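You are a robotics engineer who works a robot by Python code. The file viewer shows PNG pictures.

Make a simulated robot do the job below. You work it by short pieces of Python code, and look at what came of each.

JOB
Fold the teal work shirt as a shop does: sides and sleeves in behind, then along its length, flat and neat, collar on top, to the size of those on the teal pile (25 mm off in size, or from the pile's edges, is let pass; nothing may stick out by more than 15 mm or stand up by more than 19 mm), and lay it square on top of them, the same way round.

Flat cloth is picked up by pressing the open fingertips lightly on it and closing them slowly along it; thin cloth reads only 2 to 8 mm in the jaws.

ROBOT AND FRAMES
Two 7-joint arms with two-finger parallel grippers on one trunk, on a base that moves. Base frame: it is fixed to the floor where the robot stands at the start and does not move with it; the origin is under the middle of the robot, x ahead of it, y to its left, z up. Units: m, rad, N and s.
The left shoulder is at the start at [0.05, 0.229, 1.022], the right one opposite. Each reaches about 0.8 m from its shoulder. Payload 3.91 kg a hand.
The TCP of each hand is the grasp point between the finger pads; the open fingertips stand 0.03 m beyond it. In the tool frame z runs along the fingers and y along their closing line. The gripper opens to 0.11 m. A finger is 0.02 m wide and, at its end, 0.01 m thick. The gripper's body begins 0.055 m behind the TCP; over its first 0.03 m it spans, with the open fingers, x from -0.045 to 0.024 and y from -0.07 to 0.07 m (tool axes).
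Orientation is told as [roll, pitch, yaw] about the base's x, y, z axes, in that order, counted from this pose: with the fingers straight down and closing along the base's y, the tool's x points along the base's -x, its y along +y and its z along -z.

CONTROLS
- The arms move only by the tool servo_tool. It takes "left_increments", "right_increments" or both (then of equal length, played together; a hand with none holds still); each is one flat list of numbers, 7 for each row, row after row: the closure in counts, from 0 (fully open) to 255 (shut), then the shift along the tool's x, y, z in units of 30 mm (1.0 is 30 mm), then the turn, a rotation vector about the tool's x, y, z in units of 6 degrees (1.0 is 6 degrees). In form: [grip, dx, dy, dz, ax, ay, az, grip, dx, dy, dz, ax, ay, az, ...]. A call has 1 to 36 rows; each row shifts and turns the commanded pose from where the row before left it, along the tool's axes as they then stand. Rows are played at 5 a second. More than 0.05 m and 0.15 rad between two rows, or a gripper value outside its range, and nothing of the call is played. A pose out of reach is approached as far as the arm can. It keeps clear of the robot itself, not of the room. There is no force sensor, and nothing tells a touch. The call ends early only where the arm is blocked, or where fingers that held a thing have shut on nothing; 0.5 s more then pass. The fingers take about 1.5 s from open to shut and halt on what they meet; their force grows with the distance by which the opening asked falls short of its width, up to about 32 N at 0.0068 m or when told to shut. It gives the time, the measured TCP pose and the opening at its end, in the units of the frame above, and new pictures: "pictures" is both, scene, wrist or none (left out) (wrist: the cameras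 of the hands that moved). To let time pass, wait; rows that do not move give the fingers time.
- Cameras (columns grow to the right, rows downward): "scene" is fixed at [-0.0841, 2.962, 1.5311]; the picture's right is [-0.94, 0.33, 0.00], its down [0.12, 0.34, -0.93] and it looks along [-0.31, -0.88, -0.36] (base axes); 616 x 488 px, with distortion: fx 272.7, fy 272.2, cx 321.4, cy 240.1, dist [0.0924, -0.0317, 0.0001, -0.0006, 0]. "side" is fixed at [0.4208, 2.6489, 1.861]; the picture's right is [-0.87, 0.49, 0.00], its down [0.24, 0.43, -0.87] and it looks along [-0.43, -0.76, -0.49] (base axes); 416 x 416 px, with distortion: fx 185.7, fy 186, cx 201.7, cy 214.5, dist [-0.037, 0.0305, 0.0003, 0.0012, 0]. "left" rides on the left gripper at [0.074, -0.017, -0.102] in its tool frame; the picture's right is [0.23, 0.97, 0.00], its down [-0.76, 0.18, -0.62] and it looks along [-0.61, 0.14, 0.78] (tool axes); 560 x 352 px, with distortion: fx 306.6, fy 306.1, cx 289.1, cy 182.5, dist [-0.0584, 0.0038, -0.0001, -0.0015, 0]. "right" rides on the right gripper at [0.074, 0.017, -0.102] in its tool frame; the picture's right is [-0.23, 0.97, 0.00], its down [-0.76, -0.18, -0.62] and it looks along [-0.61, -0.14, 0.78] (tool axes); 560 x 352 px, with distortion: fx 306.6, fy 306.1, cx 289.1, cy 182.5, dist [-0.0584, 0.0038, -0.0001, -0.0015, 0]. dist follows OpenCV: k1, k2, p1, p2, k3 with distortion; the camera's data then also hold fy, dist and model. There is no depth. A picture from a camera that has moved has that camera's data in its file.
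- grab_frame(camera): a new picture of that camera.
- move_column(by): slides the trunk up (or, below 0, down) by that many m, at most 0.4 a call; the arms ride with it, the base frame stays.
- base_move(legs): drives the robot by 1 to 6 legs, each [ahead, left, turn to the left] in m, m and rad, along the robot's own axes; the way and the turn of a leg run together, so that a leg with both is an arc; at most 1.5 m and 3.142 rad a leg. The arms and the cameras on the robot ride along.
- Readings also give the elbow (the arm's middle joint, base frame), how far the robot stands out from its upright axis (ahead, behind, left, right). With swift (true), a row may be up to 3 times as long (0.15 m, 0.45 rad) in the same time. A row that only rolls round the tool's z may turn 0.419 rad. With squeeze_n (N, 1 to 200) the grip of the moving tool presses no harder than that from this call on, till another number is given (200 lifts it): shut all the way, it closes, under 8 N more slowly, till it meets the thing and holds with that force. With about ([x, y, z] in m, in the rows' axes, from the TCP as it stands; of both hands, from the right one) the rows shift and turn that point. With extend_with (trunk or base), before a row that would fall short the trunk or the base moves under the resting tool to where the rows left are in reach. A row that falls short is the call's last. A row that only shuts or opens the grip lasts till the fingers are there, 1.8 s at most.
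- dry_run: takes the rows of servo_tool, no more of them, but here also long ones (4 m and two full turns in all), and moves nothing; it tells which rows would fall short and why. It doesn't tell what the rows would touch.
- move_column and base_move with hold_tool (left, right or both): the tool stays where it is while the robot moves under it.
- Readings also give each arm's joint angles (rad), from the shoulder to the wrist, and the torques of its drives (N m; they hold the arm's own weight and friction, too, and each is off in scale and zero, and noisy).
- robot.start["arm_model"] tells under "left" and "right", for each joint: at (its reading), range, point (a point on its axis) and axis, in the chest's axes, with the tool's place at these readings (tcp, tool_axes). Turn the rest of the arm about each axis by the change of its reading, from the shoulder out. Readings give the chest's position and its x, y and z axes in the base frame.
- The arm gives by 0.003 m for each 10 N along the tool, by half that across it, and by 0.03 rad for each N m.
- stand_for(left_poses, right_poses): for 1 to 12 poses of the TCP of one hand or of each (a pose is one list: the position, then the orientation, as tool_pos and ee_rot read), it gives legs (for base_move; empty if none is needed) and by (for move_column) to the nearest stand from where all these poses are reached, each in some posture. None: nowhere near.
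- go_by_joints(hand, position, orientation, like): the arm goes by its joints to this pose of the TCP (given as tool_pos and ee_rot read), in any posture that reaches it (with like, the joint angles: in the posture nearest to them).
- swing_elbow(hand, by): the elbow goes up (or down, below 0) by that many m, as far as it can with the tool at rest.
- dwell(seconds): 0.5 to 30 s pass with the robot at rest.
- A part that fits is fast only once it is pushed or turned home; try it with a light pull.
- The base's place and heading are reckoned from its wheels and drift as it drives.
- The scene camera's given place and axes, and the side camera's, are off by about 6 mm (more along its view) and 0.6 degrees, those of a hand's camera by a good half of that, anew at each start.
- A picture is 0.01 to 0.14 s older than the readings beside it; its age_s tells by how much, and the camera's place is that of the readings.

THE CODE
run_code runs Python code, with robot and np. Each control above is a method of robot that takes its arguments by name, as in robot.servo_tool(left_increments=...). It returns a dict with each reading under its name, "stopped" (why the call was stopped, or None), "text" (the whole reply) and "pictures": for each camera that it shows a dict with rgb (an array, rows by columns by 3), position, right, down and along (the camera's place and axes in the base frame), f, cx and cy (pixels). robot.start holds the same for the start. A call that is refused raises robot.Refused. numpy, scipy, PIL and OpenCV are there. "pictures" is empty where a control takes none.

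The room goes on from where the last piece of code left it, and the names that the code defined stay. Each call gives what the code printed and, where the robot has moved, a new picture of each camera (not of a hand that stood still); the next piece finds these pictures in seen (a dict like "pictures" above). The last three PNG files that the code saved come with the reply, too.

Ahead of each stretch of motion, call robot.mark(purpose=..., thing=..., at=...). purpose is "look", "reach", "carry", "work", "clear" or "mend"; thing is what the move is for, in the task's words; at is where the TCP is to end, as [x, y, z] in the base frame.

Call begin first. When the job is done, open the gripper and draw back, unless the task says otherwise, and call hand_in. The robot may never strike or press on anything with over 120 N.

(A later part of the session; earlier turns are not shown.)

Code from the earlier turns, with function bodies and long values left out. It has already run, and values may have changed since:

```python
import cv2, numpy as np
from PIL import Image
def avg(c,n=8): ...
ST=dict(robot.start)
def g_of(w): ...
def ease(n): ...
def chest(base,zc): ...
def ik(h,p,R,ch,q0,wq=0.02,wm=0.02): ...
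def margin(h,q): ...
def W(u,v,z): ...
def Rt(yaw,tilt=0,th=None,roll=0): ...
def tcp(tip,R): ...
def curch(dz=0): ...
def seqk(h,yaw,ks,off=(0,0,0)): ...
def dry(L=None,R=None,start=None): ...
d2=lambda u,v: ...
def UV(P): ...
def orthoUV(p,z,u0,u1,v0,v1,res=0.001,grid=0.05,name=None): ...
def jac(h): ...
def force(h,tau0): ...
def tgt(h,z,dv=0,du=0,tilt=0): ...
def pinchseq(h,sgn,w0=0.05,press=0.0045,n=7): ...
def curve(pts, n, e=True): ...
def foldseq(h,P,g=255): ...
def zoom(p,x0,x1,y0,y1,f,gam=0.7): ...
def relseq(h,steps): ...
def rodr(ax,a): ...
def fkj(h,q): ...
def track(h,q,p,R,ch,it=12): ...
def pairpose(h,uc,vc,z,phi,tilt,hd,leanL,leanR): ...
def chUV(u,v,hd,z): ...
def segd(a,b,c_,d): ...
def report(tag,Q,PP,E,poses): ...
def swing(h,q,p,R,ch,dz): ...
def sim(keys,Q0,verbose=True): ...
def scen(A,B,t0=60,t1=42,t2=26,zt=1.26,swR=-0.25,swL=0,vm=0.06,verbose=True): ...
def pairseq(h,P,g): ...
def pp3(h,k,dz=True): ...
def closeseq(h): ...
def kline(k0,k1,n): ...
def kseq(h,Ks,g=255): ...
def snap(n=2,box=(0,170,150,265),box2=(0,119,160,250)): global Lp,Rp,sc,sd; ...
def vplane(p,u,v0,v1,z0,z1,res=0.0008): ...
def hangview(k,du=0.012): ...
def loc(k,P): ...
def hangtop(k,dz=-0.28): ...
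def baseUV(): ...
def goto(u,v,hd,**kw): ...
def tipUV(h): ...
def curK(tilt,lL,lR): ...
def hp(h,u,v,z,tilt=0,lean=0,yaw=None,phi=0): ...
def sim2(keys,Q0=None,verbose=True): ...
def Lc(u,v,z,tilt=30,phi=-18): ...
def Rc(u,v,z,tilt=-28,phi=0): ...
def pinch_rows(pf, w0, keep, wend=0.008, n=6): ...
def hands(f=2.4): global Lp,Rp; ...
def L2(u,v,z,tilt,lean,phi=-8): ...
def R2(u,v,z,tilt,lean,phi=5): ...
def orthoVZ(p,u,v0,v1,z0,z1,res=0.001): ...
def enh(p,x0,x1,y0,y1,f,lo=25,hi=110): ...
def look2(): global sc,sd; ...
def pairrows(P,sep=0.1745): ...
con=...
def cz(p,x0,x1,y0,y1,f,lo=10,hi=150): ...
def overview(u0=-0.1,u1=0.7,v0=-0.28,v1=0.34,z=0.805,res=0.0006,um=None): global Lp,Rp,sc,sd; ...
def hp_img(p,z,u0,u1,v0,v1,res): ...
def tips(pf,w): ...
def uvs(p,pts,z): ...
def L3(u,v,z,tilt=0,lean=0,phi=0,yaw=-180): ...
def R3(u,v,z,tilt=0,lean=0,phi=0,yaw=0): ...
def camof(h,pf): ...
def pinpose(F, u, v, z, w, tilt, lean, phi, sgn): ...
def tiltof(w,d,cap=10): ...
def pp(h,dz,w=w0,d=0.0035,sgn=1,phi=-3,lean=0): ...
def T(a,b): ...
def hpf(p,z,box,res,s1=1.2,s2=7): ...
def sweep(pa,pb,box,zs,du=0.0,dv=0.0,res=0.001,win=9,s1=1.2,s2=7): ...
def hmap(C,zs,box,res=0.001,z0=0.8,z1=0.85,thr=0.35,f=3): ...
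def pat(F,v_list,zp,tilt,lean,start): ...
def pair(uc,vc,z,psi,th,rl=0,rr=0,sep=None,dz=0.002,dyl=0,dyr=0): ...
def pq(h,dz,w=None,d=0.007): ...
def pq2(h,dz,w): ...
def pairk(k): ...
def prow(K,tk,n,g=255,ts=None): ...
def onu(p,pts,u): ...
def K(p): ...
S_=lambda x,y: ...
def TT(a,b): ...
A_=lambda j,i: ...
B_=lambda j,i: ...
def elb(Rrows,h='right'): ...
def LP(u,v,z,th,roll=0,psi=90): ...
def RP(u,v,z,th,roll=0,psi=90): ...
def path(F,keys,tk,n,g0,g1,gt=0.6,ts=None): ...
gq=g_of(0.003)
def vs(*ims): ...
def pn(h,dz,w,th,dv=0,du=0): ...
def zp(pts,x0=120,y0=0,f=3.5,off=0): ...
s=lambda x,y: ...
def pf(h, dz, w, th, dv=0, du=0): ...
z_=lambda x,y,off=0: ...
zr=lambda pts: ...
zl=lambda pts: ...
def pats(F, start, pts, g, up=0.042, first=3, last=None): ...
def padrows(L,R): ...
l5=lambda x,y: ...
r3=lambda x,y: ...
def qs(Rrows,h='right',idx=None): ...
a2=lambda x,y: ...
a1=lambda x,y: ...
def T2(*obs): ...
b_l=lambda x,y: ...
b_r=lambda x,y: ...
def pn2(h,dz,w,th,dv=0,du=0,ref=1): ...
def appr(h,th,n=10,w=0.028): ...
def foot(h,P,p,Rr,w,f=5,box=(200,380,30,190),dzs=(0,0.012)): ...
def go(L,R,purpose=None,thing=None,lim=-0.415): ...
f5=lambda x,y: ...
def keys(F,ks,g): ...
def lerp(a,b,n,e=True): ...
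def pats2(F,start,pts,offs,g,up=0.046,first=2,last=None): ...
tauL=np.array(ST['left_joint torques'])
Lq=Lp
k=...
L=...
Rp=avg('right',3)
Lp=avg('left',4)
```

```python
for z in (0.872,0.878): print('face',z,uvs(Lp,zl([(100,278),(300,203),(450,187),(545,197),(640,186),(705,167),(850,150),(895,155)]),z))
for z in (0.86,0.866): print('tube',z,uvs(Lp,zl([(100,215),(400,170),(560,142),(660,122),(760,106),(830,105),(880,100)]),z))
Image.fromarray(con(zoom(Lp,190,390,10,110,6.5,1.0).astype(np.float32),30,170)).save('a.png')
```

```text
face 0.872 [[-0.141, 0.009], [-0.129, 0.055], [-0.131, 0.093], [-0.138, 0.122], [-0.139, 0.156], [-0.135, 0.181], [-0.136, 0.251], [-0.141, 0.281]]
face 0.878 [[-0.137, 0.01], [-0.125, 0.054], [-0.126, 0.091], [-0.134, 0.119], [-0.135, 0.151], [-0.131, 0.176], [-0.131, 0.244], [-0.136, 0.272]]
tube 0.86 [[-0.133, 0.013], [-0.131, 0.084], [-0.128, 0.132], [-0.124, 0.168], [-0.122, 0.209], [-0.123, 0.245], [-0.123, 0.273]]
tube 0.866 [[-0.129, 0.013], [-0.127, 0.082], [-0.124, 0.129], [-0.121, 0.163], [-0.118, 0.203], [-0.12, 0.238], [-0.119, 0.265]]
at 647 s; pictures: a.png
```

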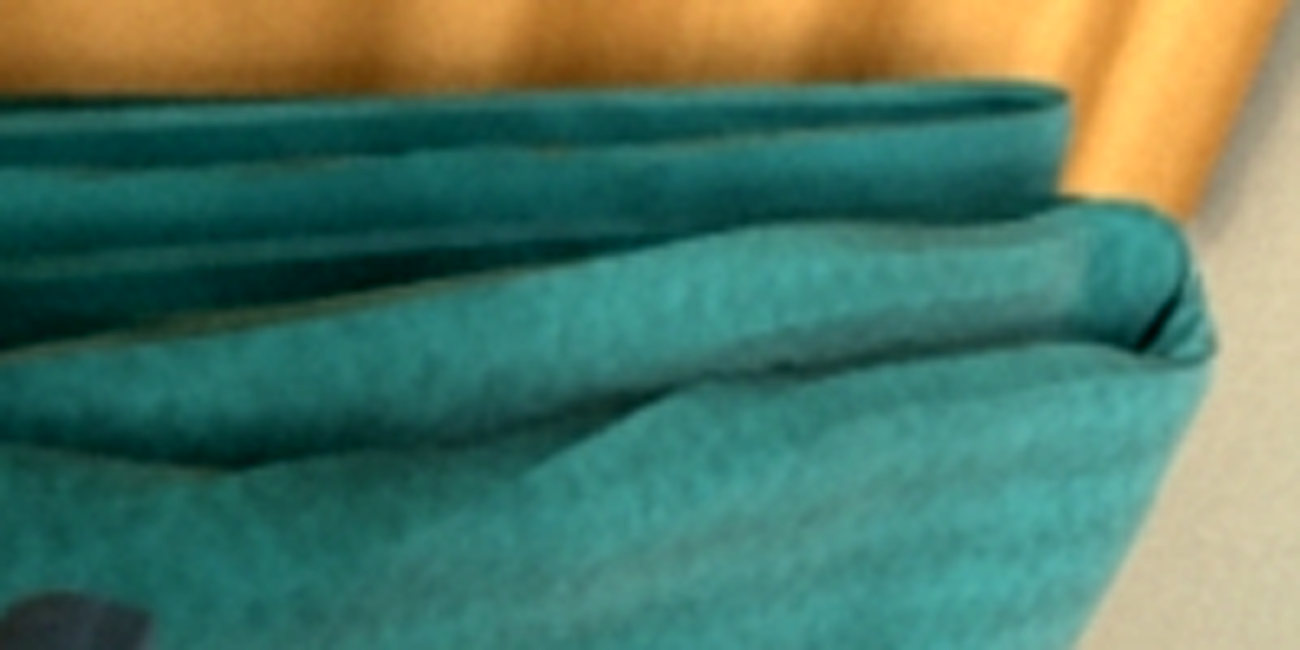

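```python
R=pats(RP,[-0.28,0.272,0.92,45,0,90],[[-0.266,0.272,0.868,45,0,90],[-0.228,0.273,0.868,45,0,90],[-0.19,0.275,0.868,46,0,90],[-0.152,0.277,0.869,46,0,90]],gq,first=2,up=0.048,last=([-0.17,0.235,0.925,44,0,90],2))
L=keys(LP,lerp([-0.11,0.11,0.96,36,-10,90],[-0.03,0.06,0.945,34,-20,90],8),0)
for i in range(8): L[i]=(L[i][0],L[i][1],g_of(0.08)*(1-(i+1)/8))
L,R=padrows(L,R); print(len(R))
go(L,R,'work','teal work shirt: pat the fold flat')
Rp=avg('right',3);Lp=avg('left',4)
Image.fromarray(con(zoom(Lp,190,430,50,230,5.5,1.0).astype(np.float32),40,190)).save('a.png')
Image.fromarray(zoom(Rp,0,560,0,290,2.4,0.8)).save('b.png')
```

```text
30
elbow min u -0.285 min z 1.015 last [-0.234 -0.204  1.015] margin 0.26
left pos [ 1.0072 -0.0215  0.9692] err [-0.0002  0.0005  0.0008] rot [ 0.621 -0.288 -1.705] w 0.11 elbow [0.7558, 0.2889, 1.0491]
right pos [ 1.1873 -0.1616  0.9493] err [ 0.001  -0.0002  0.0027] rot [-0.775 -0.003  1.635] w 0.0031 elbow [0.7731, -0.249, 1.0161]
t 653.9 stopped None chest [0.503, -0.0653, 1.2392]
Relb [[-0.232 -0.204  1.016]]
at 654 s; pictures: scene, right, left, side, a.png, b.png
```

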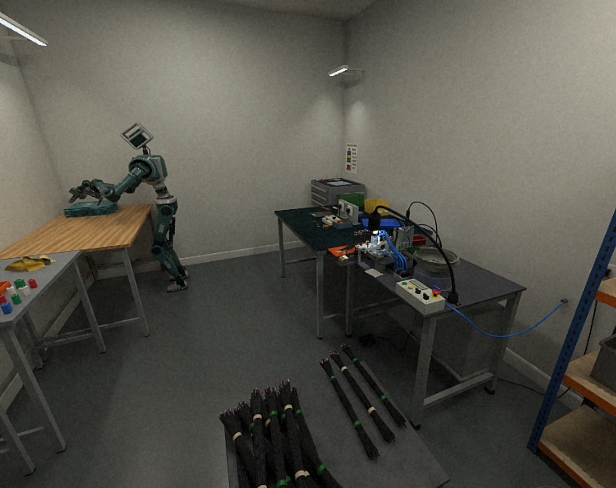

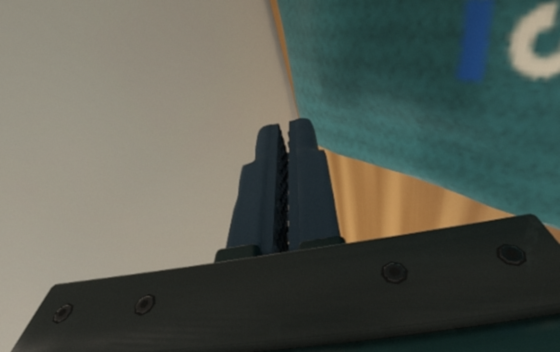

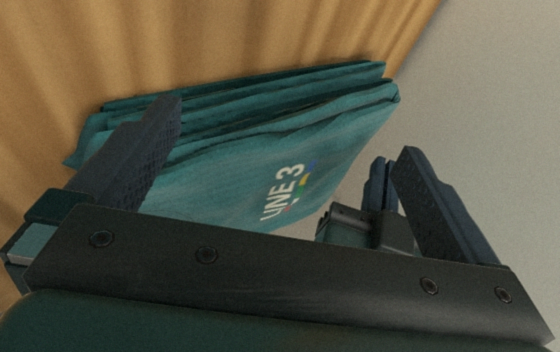

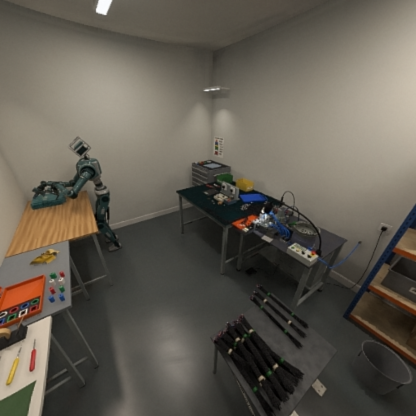

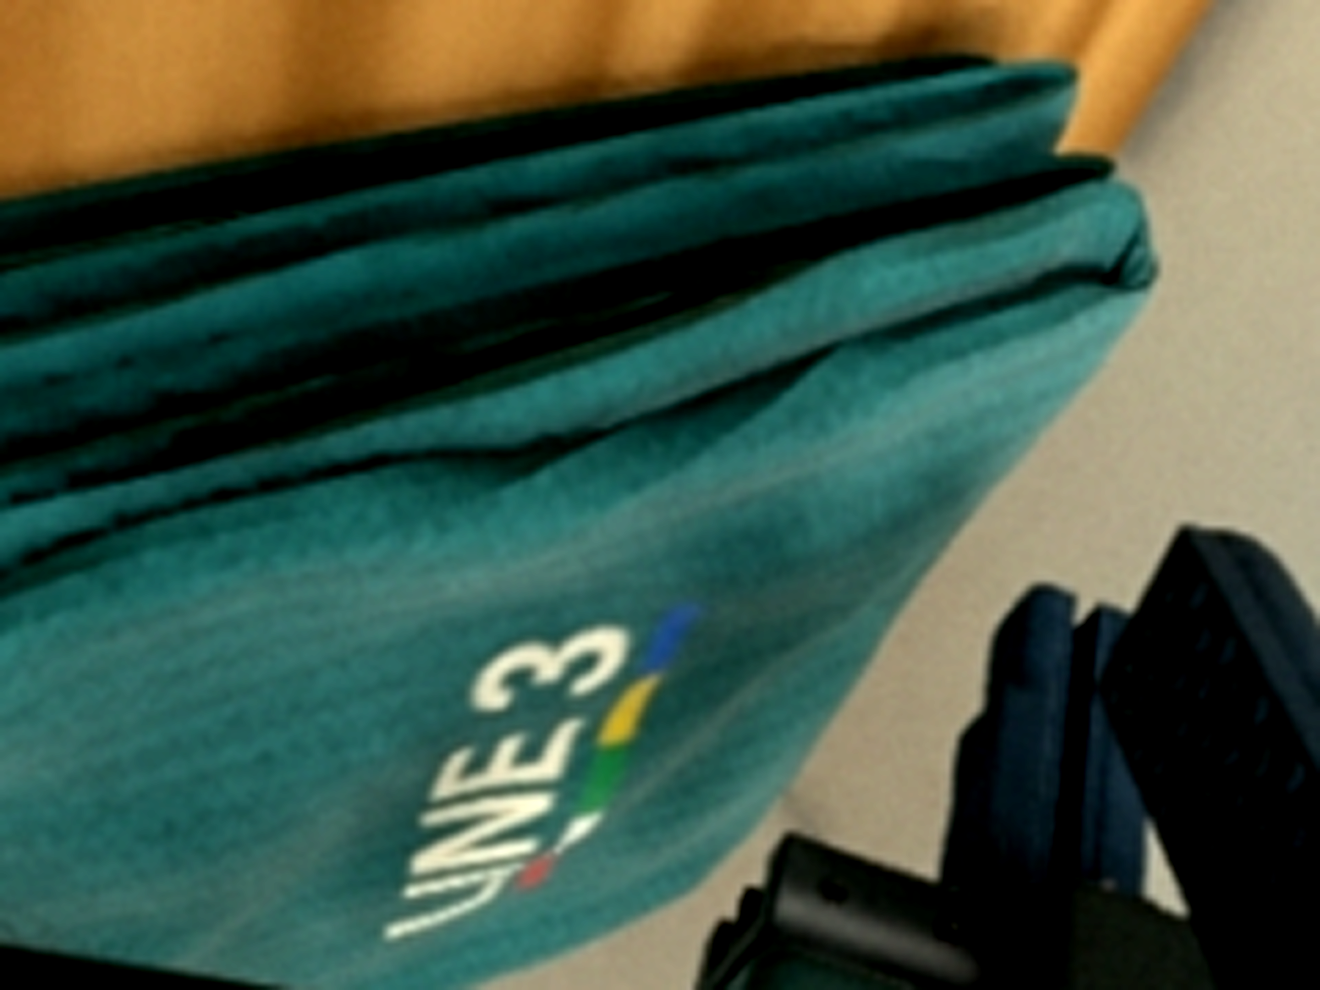

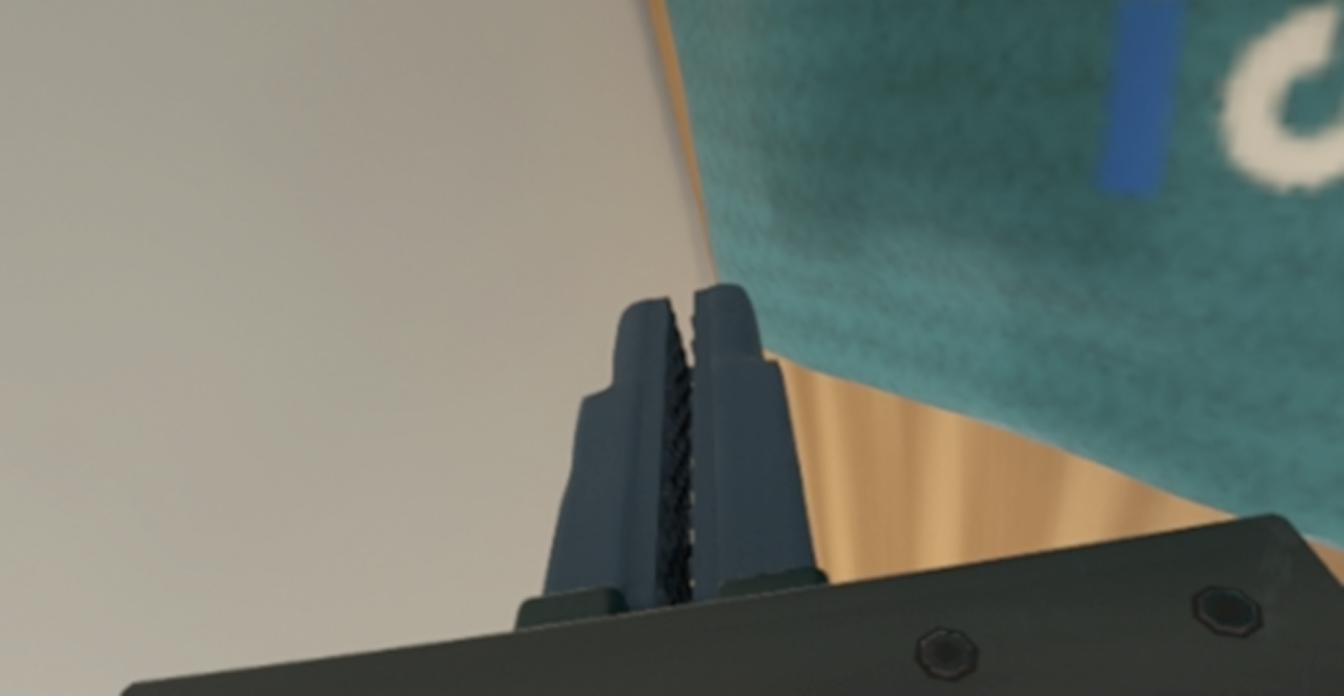

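```python
R=pats2(RP,[-0.17,0.235,0.925,44,0,90],[[-0.156,0.235,0.870,44,0,90],[-0.156,0.193,0.870,42,0,90],[-0.157,0.155,0.870,40,0,90]],[(-0.014,0)]*3,gq,first=1,up=0.048,last=([-0.2,0.17,0.925,40,0,90],2))
print(len(R))
go(None,R,'work','teal work shirt: smooth the face outward')
Lq=Lp;Rp=avg('right',3);Lp=avg('left',4)
Image.fromarray(con(zoom(Lp,190,430,50,230,5.5,1.0).astype(np.float32),40,190)).save('a.png')
Image.fromarray(zoom(Rp,0,560,0,290,2.4,0.8)).save('b.png')
```

```text
28
elbow min u -0.247 min z 0.968 last [-0.247 -0.246  0.98 ] margin 0.28
right pos [ 1.1262 -0.1953  0.9499] err [ 0.0014 -0.      0.0019] rot [-0.702 -0.005  1.632] w 0.0031 elbow [0.7328, -0.2691, 0.9819]
t 659.9 stopped None chest [0.503, -0.0654, 1.2396]
Relb [[-0.249 -0.245  0.982]]
at 660 s; pictures: scene, right, side, a.png, b.png
```

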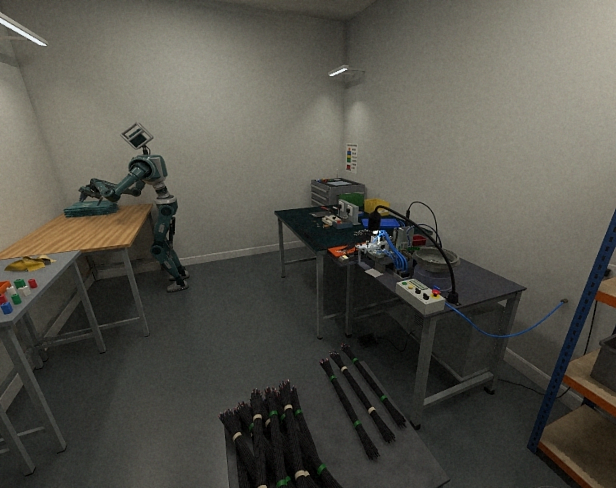

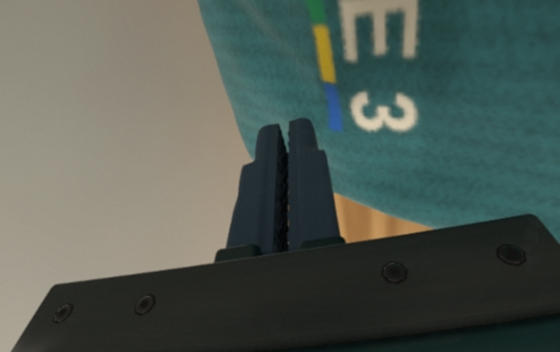

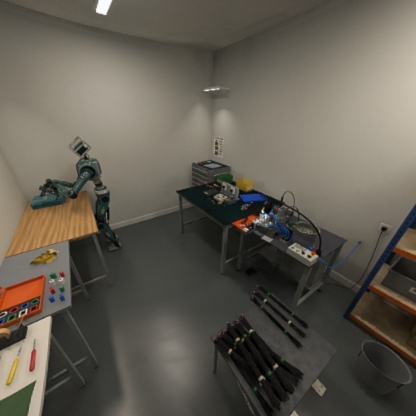

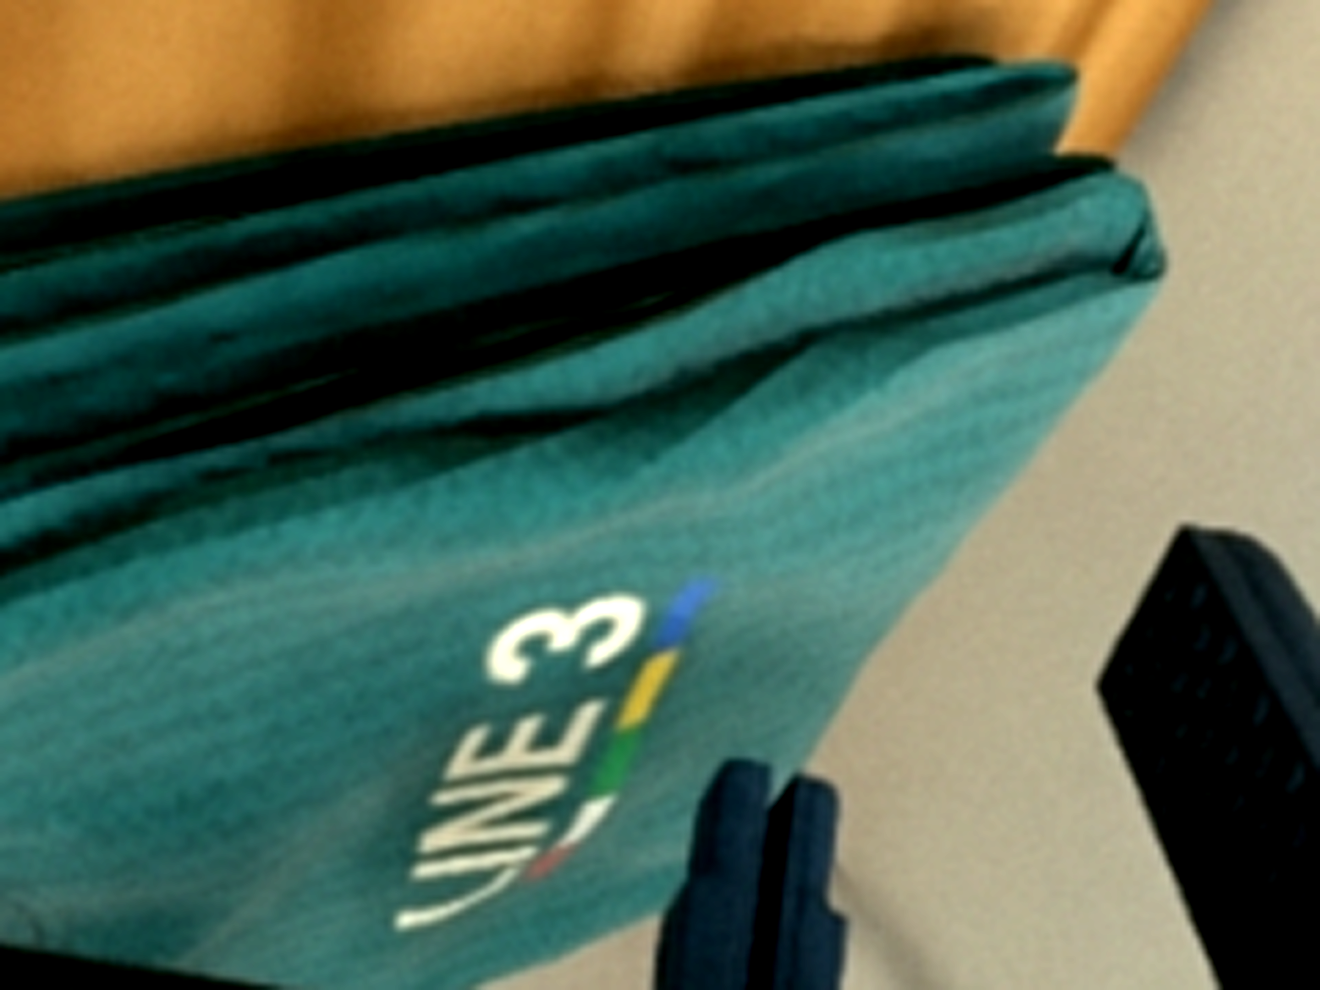

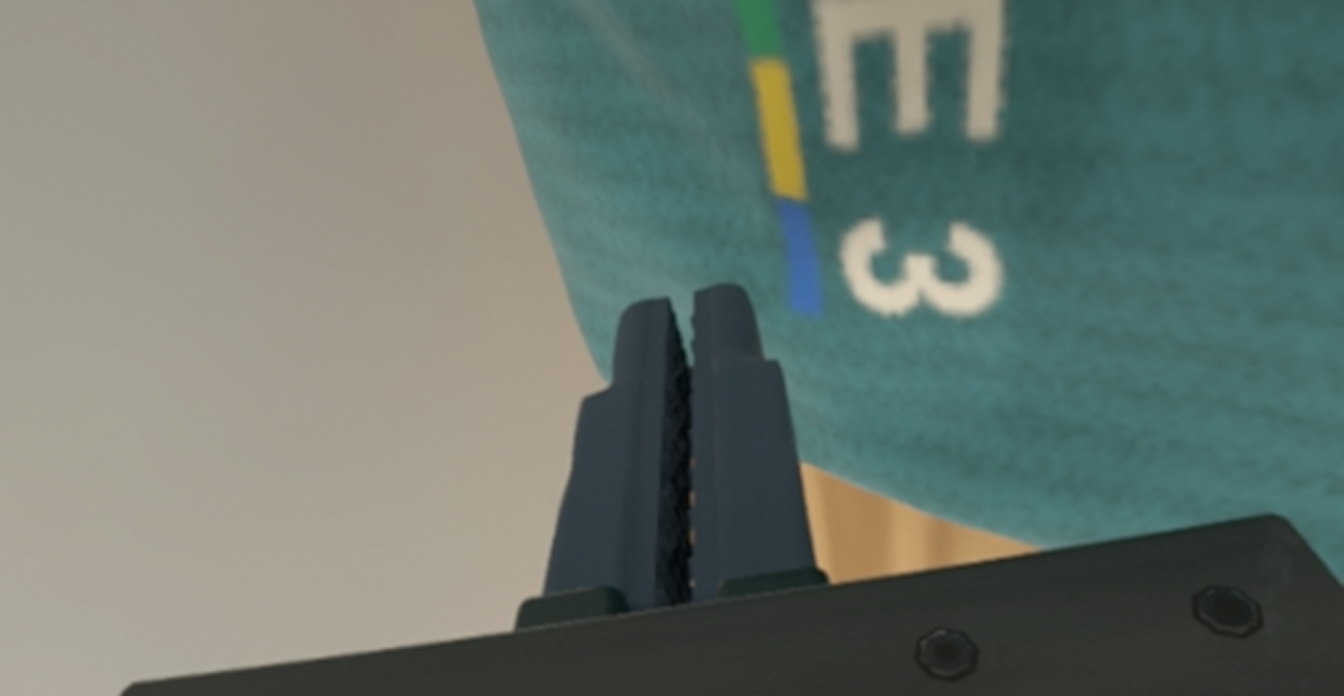

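```python
l6=lambda x,y:((x+0.5)/5.5-0.5+190,(y+0.5)/5.5-0.5+50)
for n,a,b in [('blue end',(705,578),(806,317)),('b/y',(662,651),(790,197)),('y/g',(631,727),(768,60)),('E top',(465,728),(985,140)),('3 top',(488,660),(1003,270))]:
    print(n,TT(l6(*a),z_(*b)))
print(uvs(Lp,[l6(600,797),l6(560,847),l6(540,878),l6(400,922)],0.885))
```

```text
blue end ([-0.1805, 0.1713, 0.8872], [1.8, 0.4, 3.4, -1.3])
b/y ([-0.2109, 0.1718, 0.8853], [1.6, 0.3, 3.6, -1.4])
y/g ([-0.2407, 0.1712, 0.887], [1.1, 0.2, 2.7, -1.2])
E top ([-0.2233, 0.128, 0.8805], [2.2, -0.1, 6.1, -1.9])
3 top ([-0.1958, 0.1261, 0.88], [0.9, -0.0, 2.1, -0.6])
[[-0.28, 0.174], [-0.305, 0.168], [-0.322, 0.166], [-0.311, 0.121]]
at 660 s; pictures: none, as the robot has not moved
```

```python
R=pats(RP,[-0.2,0.17,0.925,40,0,90],[[-0.188,0.185,0.867,40,0,90],[-0.228,0.183,0.867,40,0,90],[-0.245,0.228,0.867,42,0,90],[-0.268,0.185,0.867,40,0,90]],gq,first=1,up=0.05,last=([-0.285,0.15,0.93,38,0,90],2))
print(len(R))
go(None,R,'work','teal work shirt: pat the middle flat')
Lq=Lp;Rp=avg('right',3);Lp=avg('left',4)
Image.fromarray(con(zoom(Lp,190,430,50,230,5.5,1.0).astype(np.float32),40,190)).save('a.png')
Image.fromarray(zoom(Rp,0,560,0,290,2.4,0.8)).save('b.png')
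```

```text
29
elbow min u -0.298 min z 0.976 last [-0.298 -0.257  0.976] margin 0.34
right pos [ 1.1113 -0.2813  0.9558] err [0.0004 0.     0.0022] rot [-0.674 -0.003  1.632] w 0.0031 elbow [0.7232, -0.316, 0.9749]
t 666.1 stopped None chest [0.5028, -0.0654, 1.2391]
Relb [[-0.296 -0.258  0.975]]
at 666 s; pictures: scene, right, side, a.png, b.png
```

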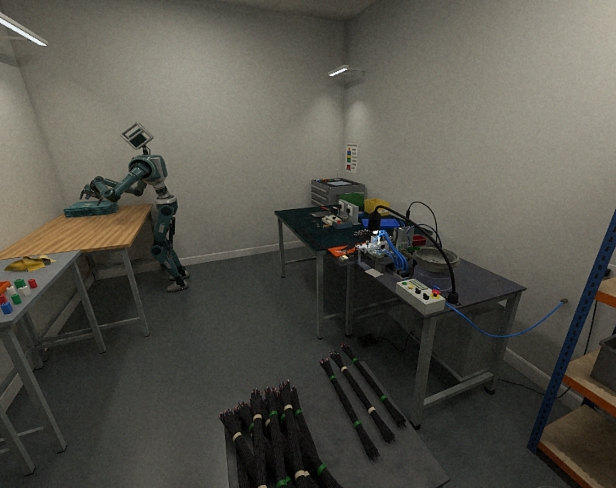

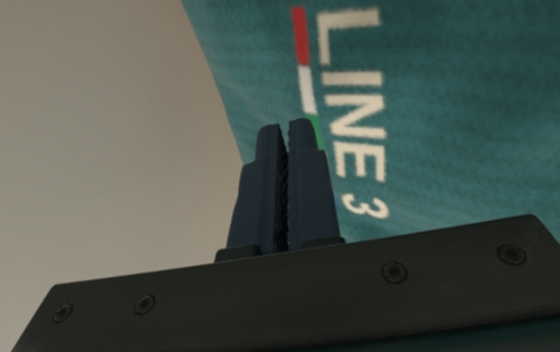

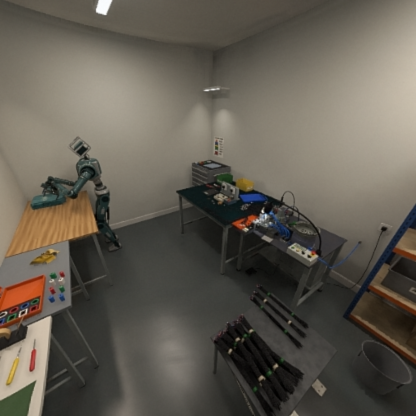

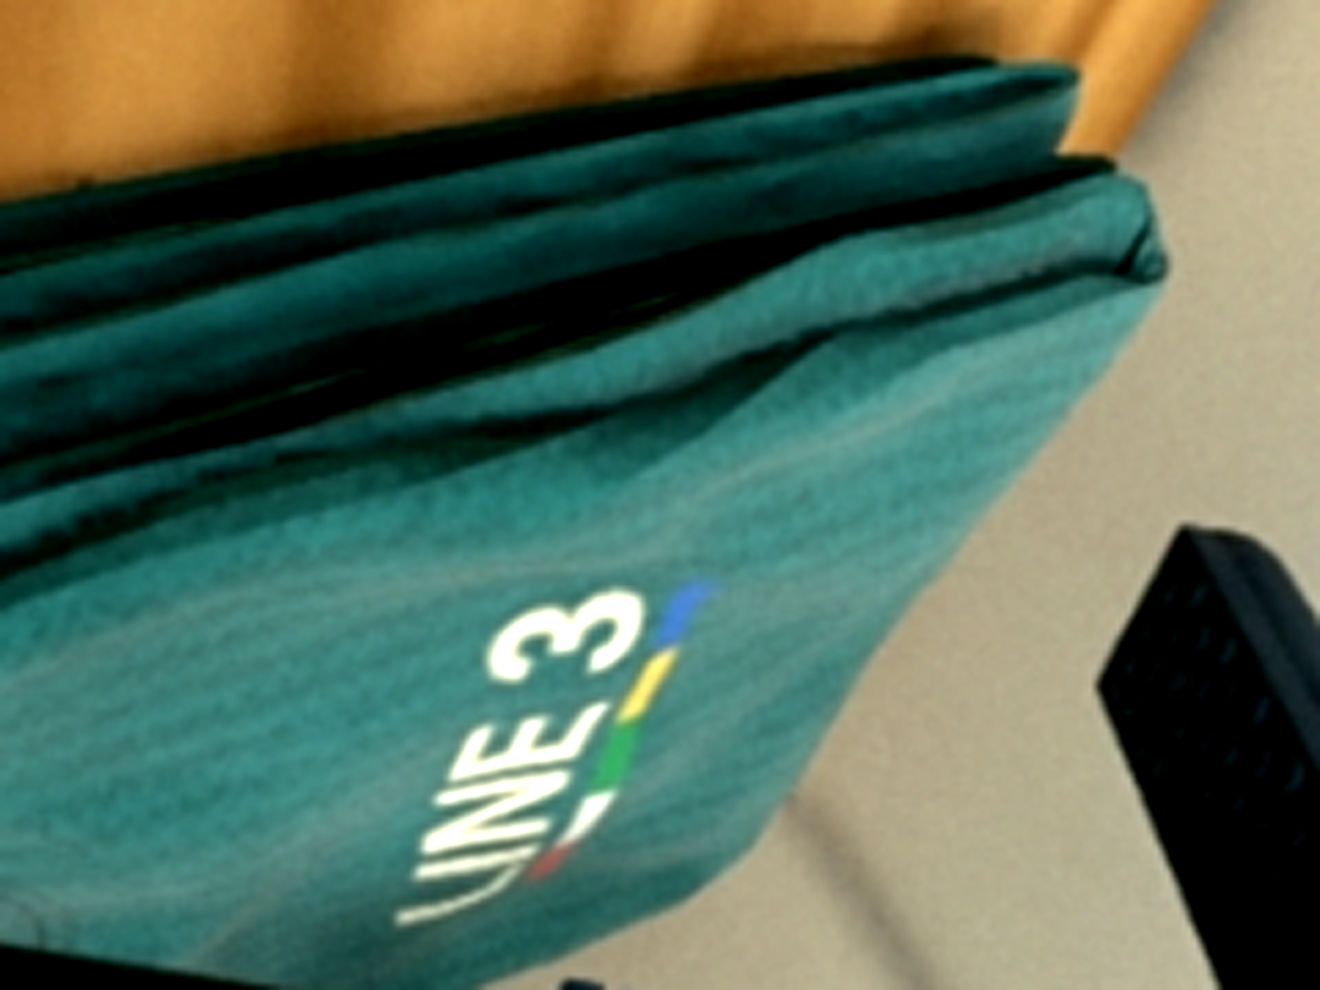

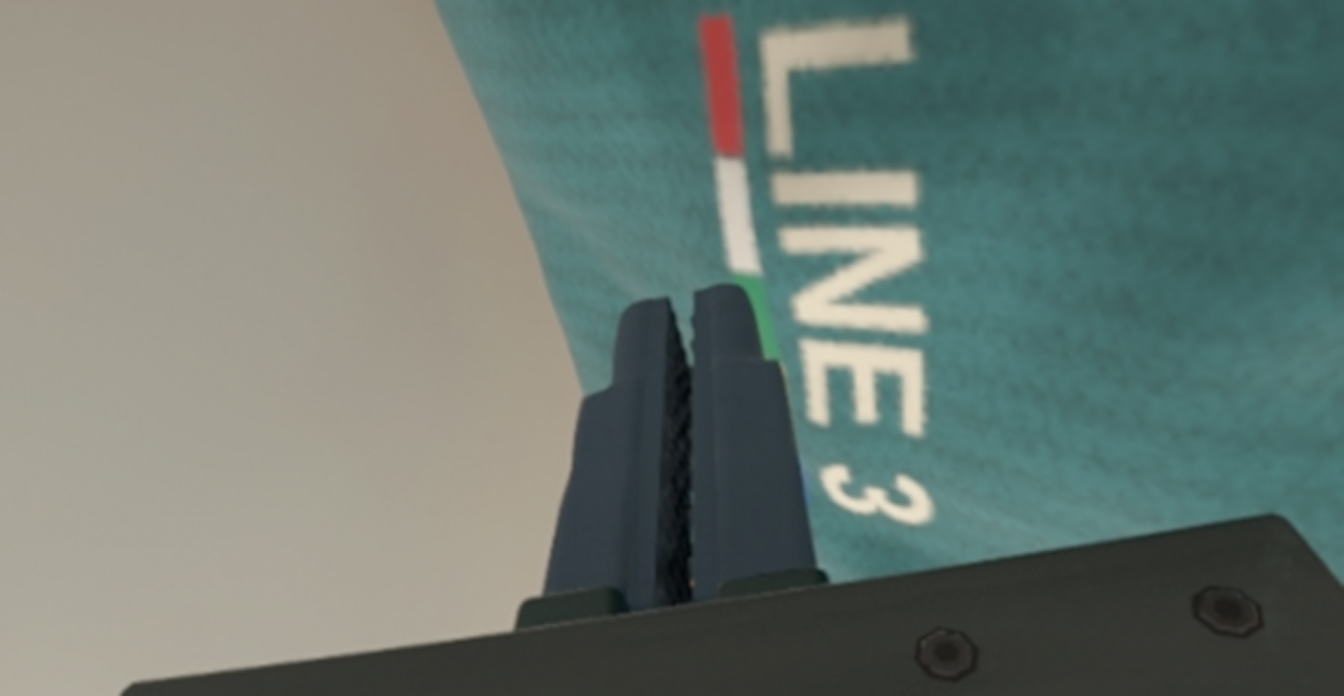

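```python
for n,a,b in [('w/g',(601,793),(745,274)),('r/w',(562,845),(729,157)),('red end',(538,879),(713,16)),('L top',(400,920),(912,40)),('3 top',(488,660),(934,512))]:
    print(n,TT(l6(*a),z_(*b)))
V4={'L':Lp,'R':Rp}
L=path(LP,[[-0.03,0.06,0.945,34,-20,90],[-0.08,0.02,0.98,36,-12,90],[-0.155,0.0,1.0,36,-3,90]],[0,0.5,1],9,0,0)
R=path(RP,[[-0.285,0.15,0.93,38,0,90],[-0.335,0.08,0.975,37,0,90],[-0.37,0.01,1.0,36,0,90]],[0,0.5,1],9,gq,0,gt=0.9)
go(L,R,'clear','teal work shirt on the pile')
Rp=avg('right',6);Lp=avg('left',6);sc=avg('scene',8);sd=avg('side',8)
V5={'L':Lp,'R':Rp}
Image.fromarray(np.vstack([zoom(p,0,560,0,290,2.4,0.8) for p in (Lp,Rp)])).save('a.png')
box=(-0.42,-0.10,-0.08,0.32)
Image.fromarray(np.hstack([con(orthoUV(p,0.875,*box,res=0.0005,grid=0.05).astype(np.float32),20,170) for p in (Lp,Rp)])).save('b.png')
Image.fromarray(cz(sc,45,125,175,222,15,10,130)).save('c.png')
```

```text
w/g ([-0.2719, 0.171, 0.8877], [1.0, 0.2, 2.1, -0.8])
r/w ([-0.3028, 0.1692, 0.886], [1.2, 0.3, 2.9, -1.1])
red end ([-0.3327, 0.1704, 0.8817], [0.4, 0.1, 1.2, -0.5])
L top ([-0.324, 0.1256, 0.8798], [0.0, -0.0, 0.1, -0.1])
3 top ([-0.1945, 0.1251, 0.8802], [0.8, 0.0, 1.1, -0.2])
elbow min u -0.351 min z 0.957 last [-0.351 -0.323  0.957] margin 0.18
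left pos [ 0.954  -0.1588  1.0251] err [0.0001 0.0004 0.0009] rot [ 0.633 -0.041 -1.536] w 0.11 elbow [0.8051, 0.125, 1.0759]
right pos [ 0.9782 -0.3752  1.0257] err [ 0.0009 -0.0004  0.0014] rot [-0.63   0.     1.632] w 0.11 elbow [0.6631, -0.376, 0.958]
t 668.5 stopped None chest [0.5029, -0.0652, 1.2391]
Relb [[-0.352 -0.321  0.958]]
at 669 s; pictures: scene, right, left, side, a.png, b.png, c.png
```

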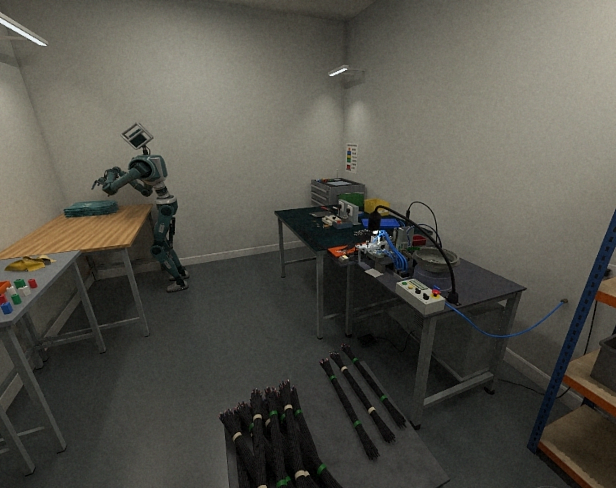

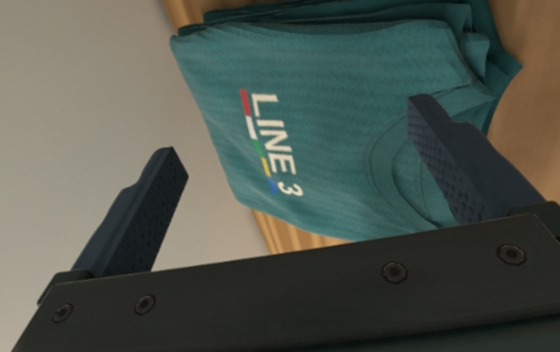

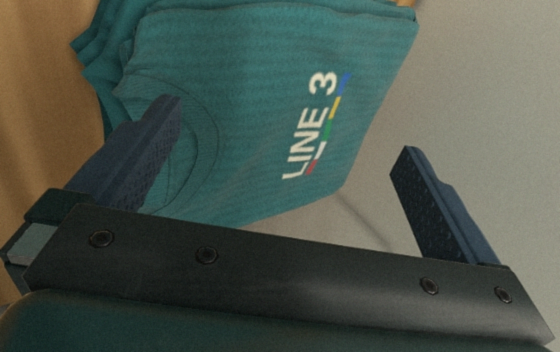

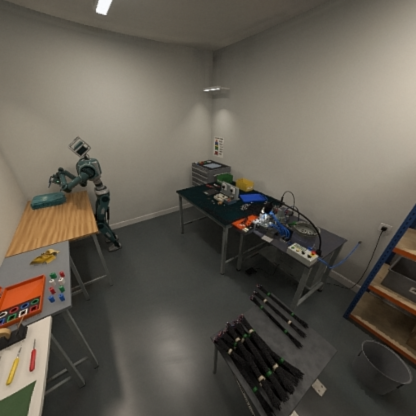

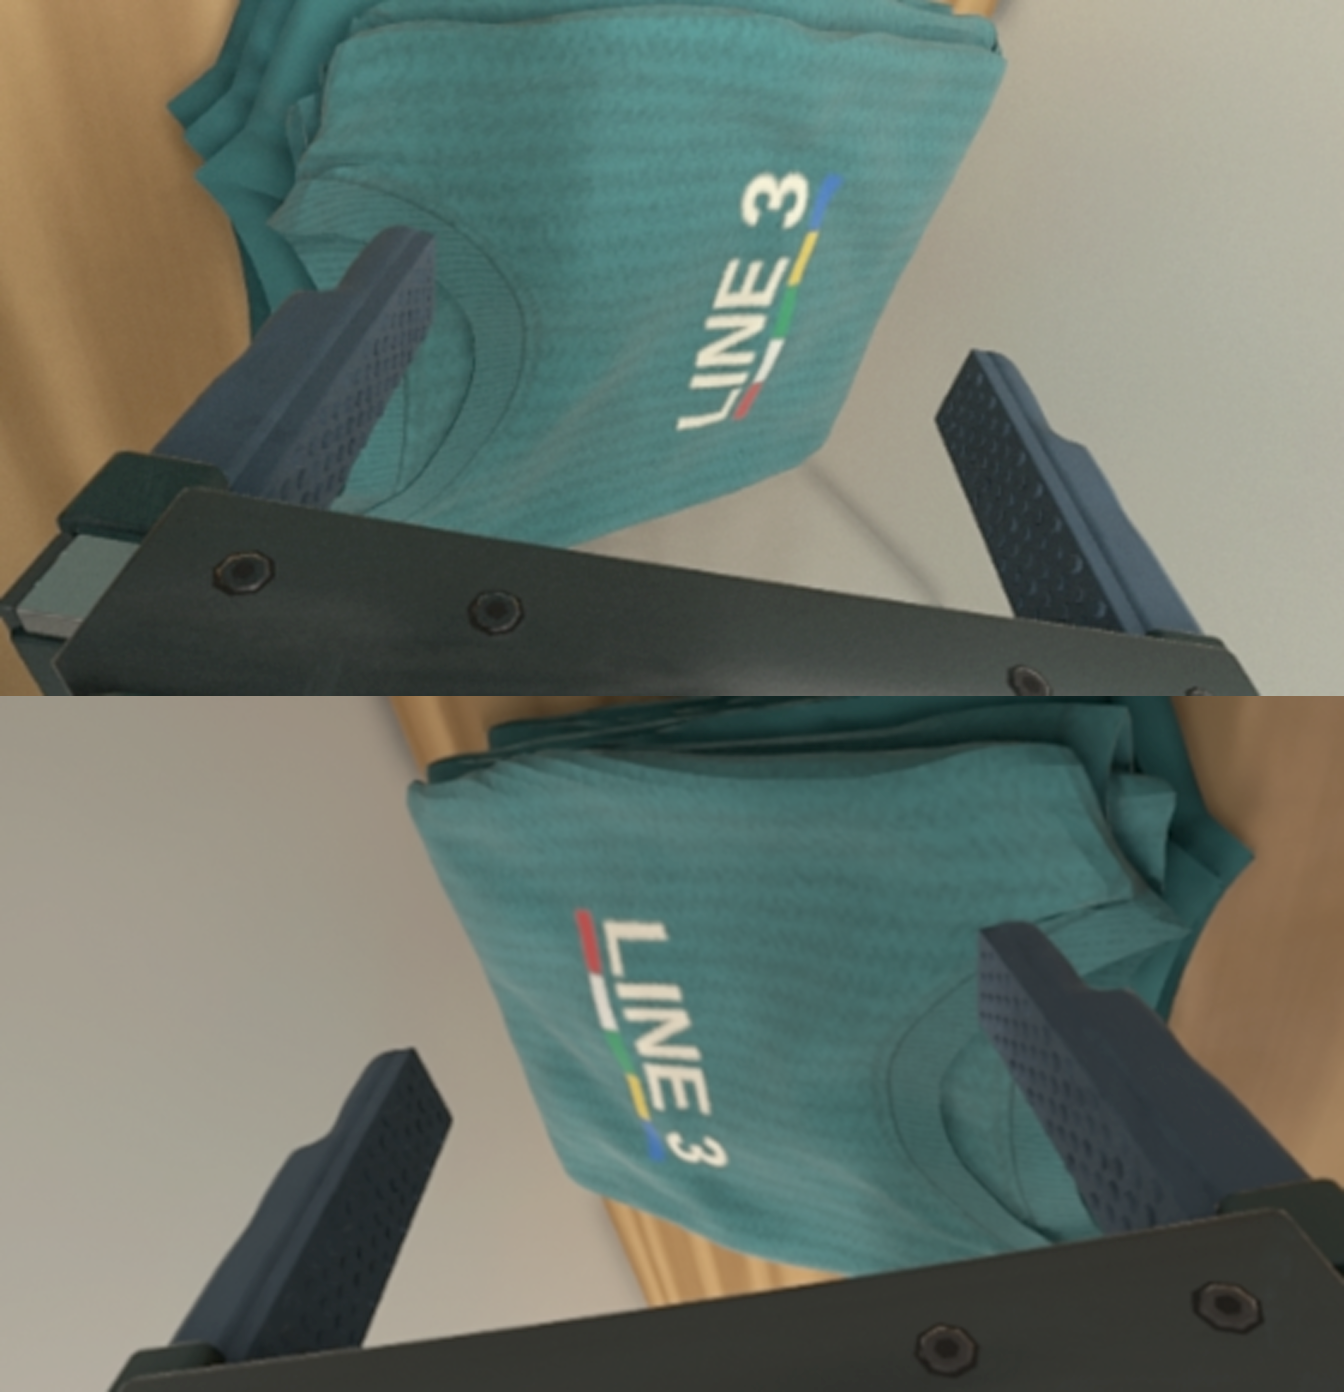

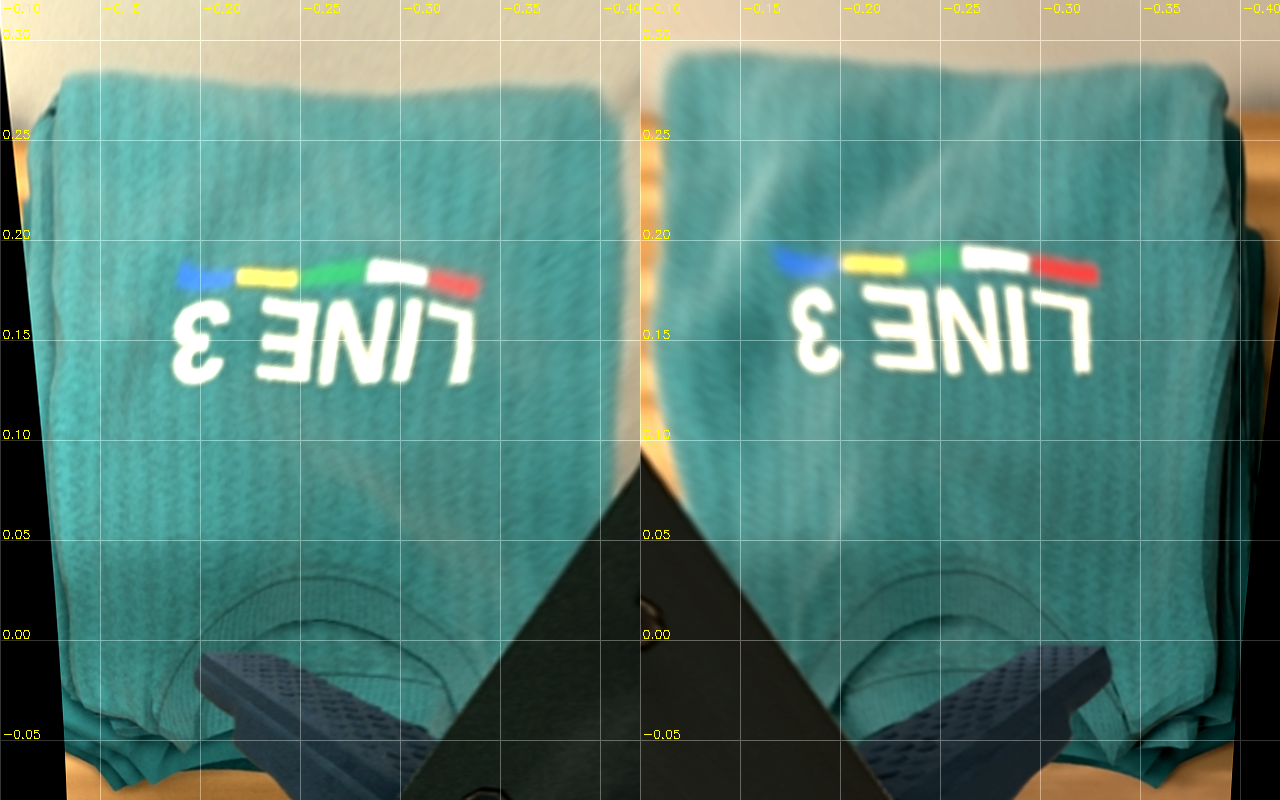

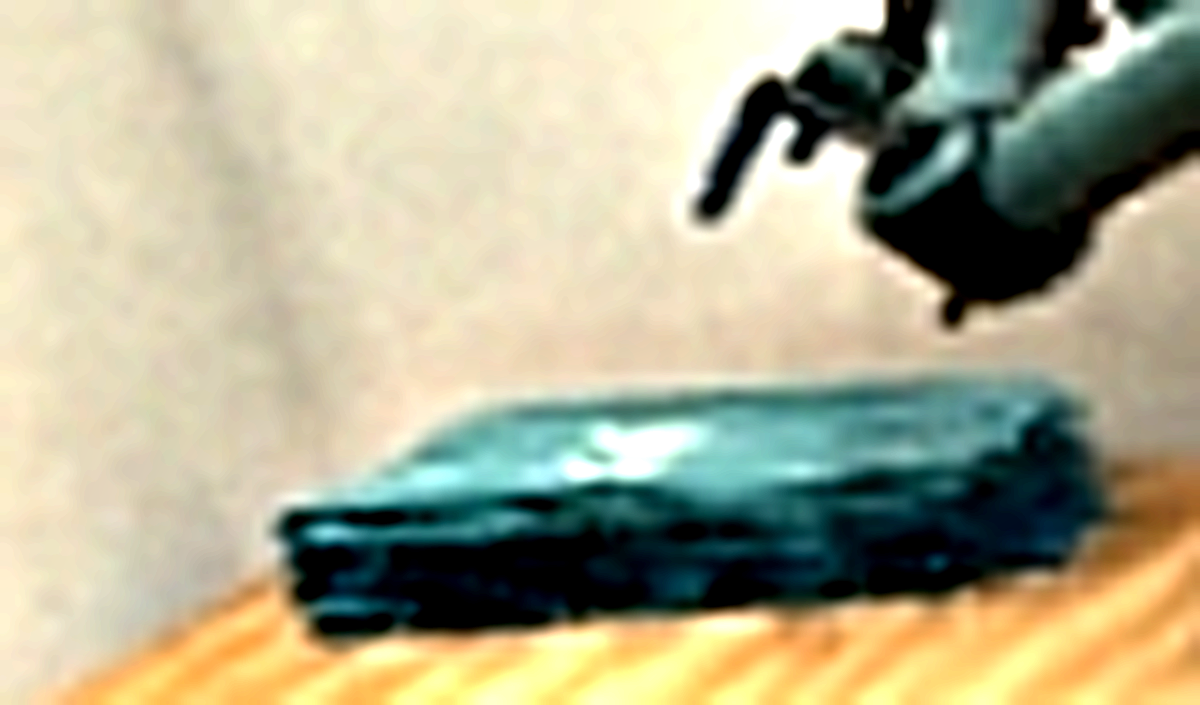

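```python
for n,a,b in [('far L',(1003,64),(568,1172)),('far R',(824,446),(408,800)),('red end',(739,418),(582,911)),('blue end',(834,176),(654,1160)),('L top',(678,424),(664,928)),('yellow/green',(793,286),(634,1073)),('white/green',(774,340),(607,1029)),('seam',(525,335),(889,1090)),('collar in',(474,355),(940,1105))]:
    print(n,TT(z_(*a),z_(*b,696)))
# top silhouette in the scene picture
g=sc['rgb'].astype(float); t=g[...,0]
pts=[]
for x in range(78,117,3):
    col=t[195:206,x]; hi=col[:3].mean(); lo=col[-4:].min(); i=np.argmax(col<(hi+lo)/2); y=195+i-1+(col[i-1]-(hi+lo)/2)/(col[i-1]-col[i]); pts.append((x,y))
print(onu(sc,pts,-0.375)[:,1:].tolist())
A=con(zoom(Lp,60,220,0,130,5,1.0).astype(np.float32),30,170)
B=con(zoom(Rp,385,535,0,130,5,1.0).astype(np.float32),10,130)
Image.fromarray(np.hstack([A,B])).save('b.png')
Image.fromarray(np.vstack([con(zoom(Lp,240,430,0,50,7,1.0).astype(np.float32),30,170),con(zoom(Rp,160,350,0,70,7,1.0).astype(np.float32),5,110)])).save('a.png')
```

```text
far L ([-0.1326, 0.278, 0.8788], [2.4, 0.9, 1.6, -0.7])
far R ([-0.3875, 0.2675, 0.8834], [0.9, 0.4, 1.4, -0.5])
red end ([-0.3328, 0.1712, 0.8821], [1.3, 0.4, 1.7, -0.6])
blue end ([-0.1847, 0.1735, 0.8866], [3.1, 1.0, 2.4, -0.9])
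L top ([-0.3257, 0.1273, 0.8793], [1.3, 0.3, 1.6, -0.5])
yellow/green ([-0.2431, 0.1724, 0.8839], [0.8, 0.3, 0.8, -0.3])
white/green ([-0.2741, 0.1718, 0.8883], [2.8, 1.0, 3.0, -1.0])
seam ([-0.2542, 0.0352, 0.8703], [1.1, 0.1, 1.2, -0.2])
collar in ([-0.2556, 0.0113, 0.8749], [1.2, 0.0, 1.2, -0.1])
[[0.231, 0.874], [0.209, 0.876], [0.187, 0.875], [0.164, 0.875], [0.142, 0.877], [0.119, 0.878], [0.096, 0.875], [0.073, 0.875], [0.05, 0.876], [0.027, 0.875], [-0.01, 0.929], [-0.016, 0.855], [-0.04, 0.857]]
at 669 s; pictures: b.png, a.png
```

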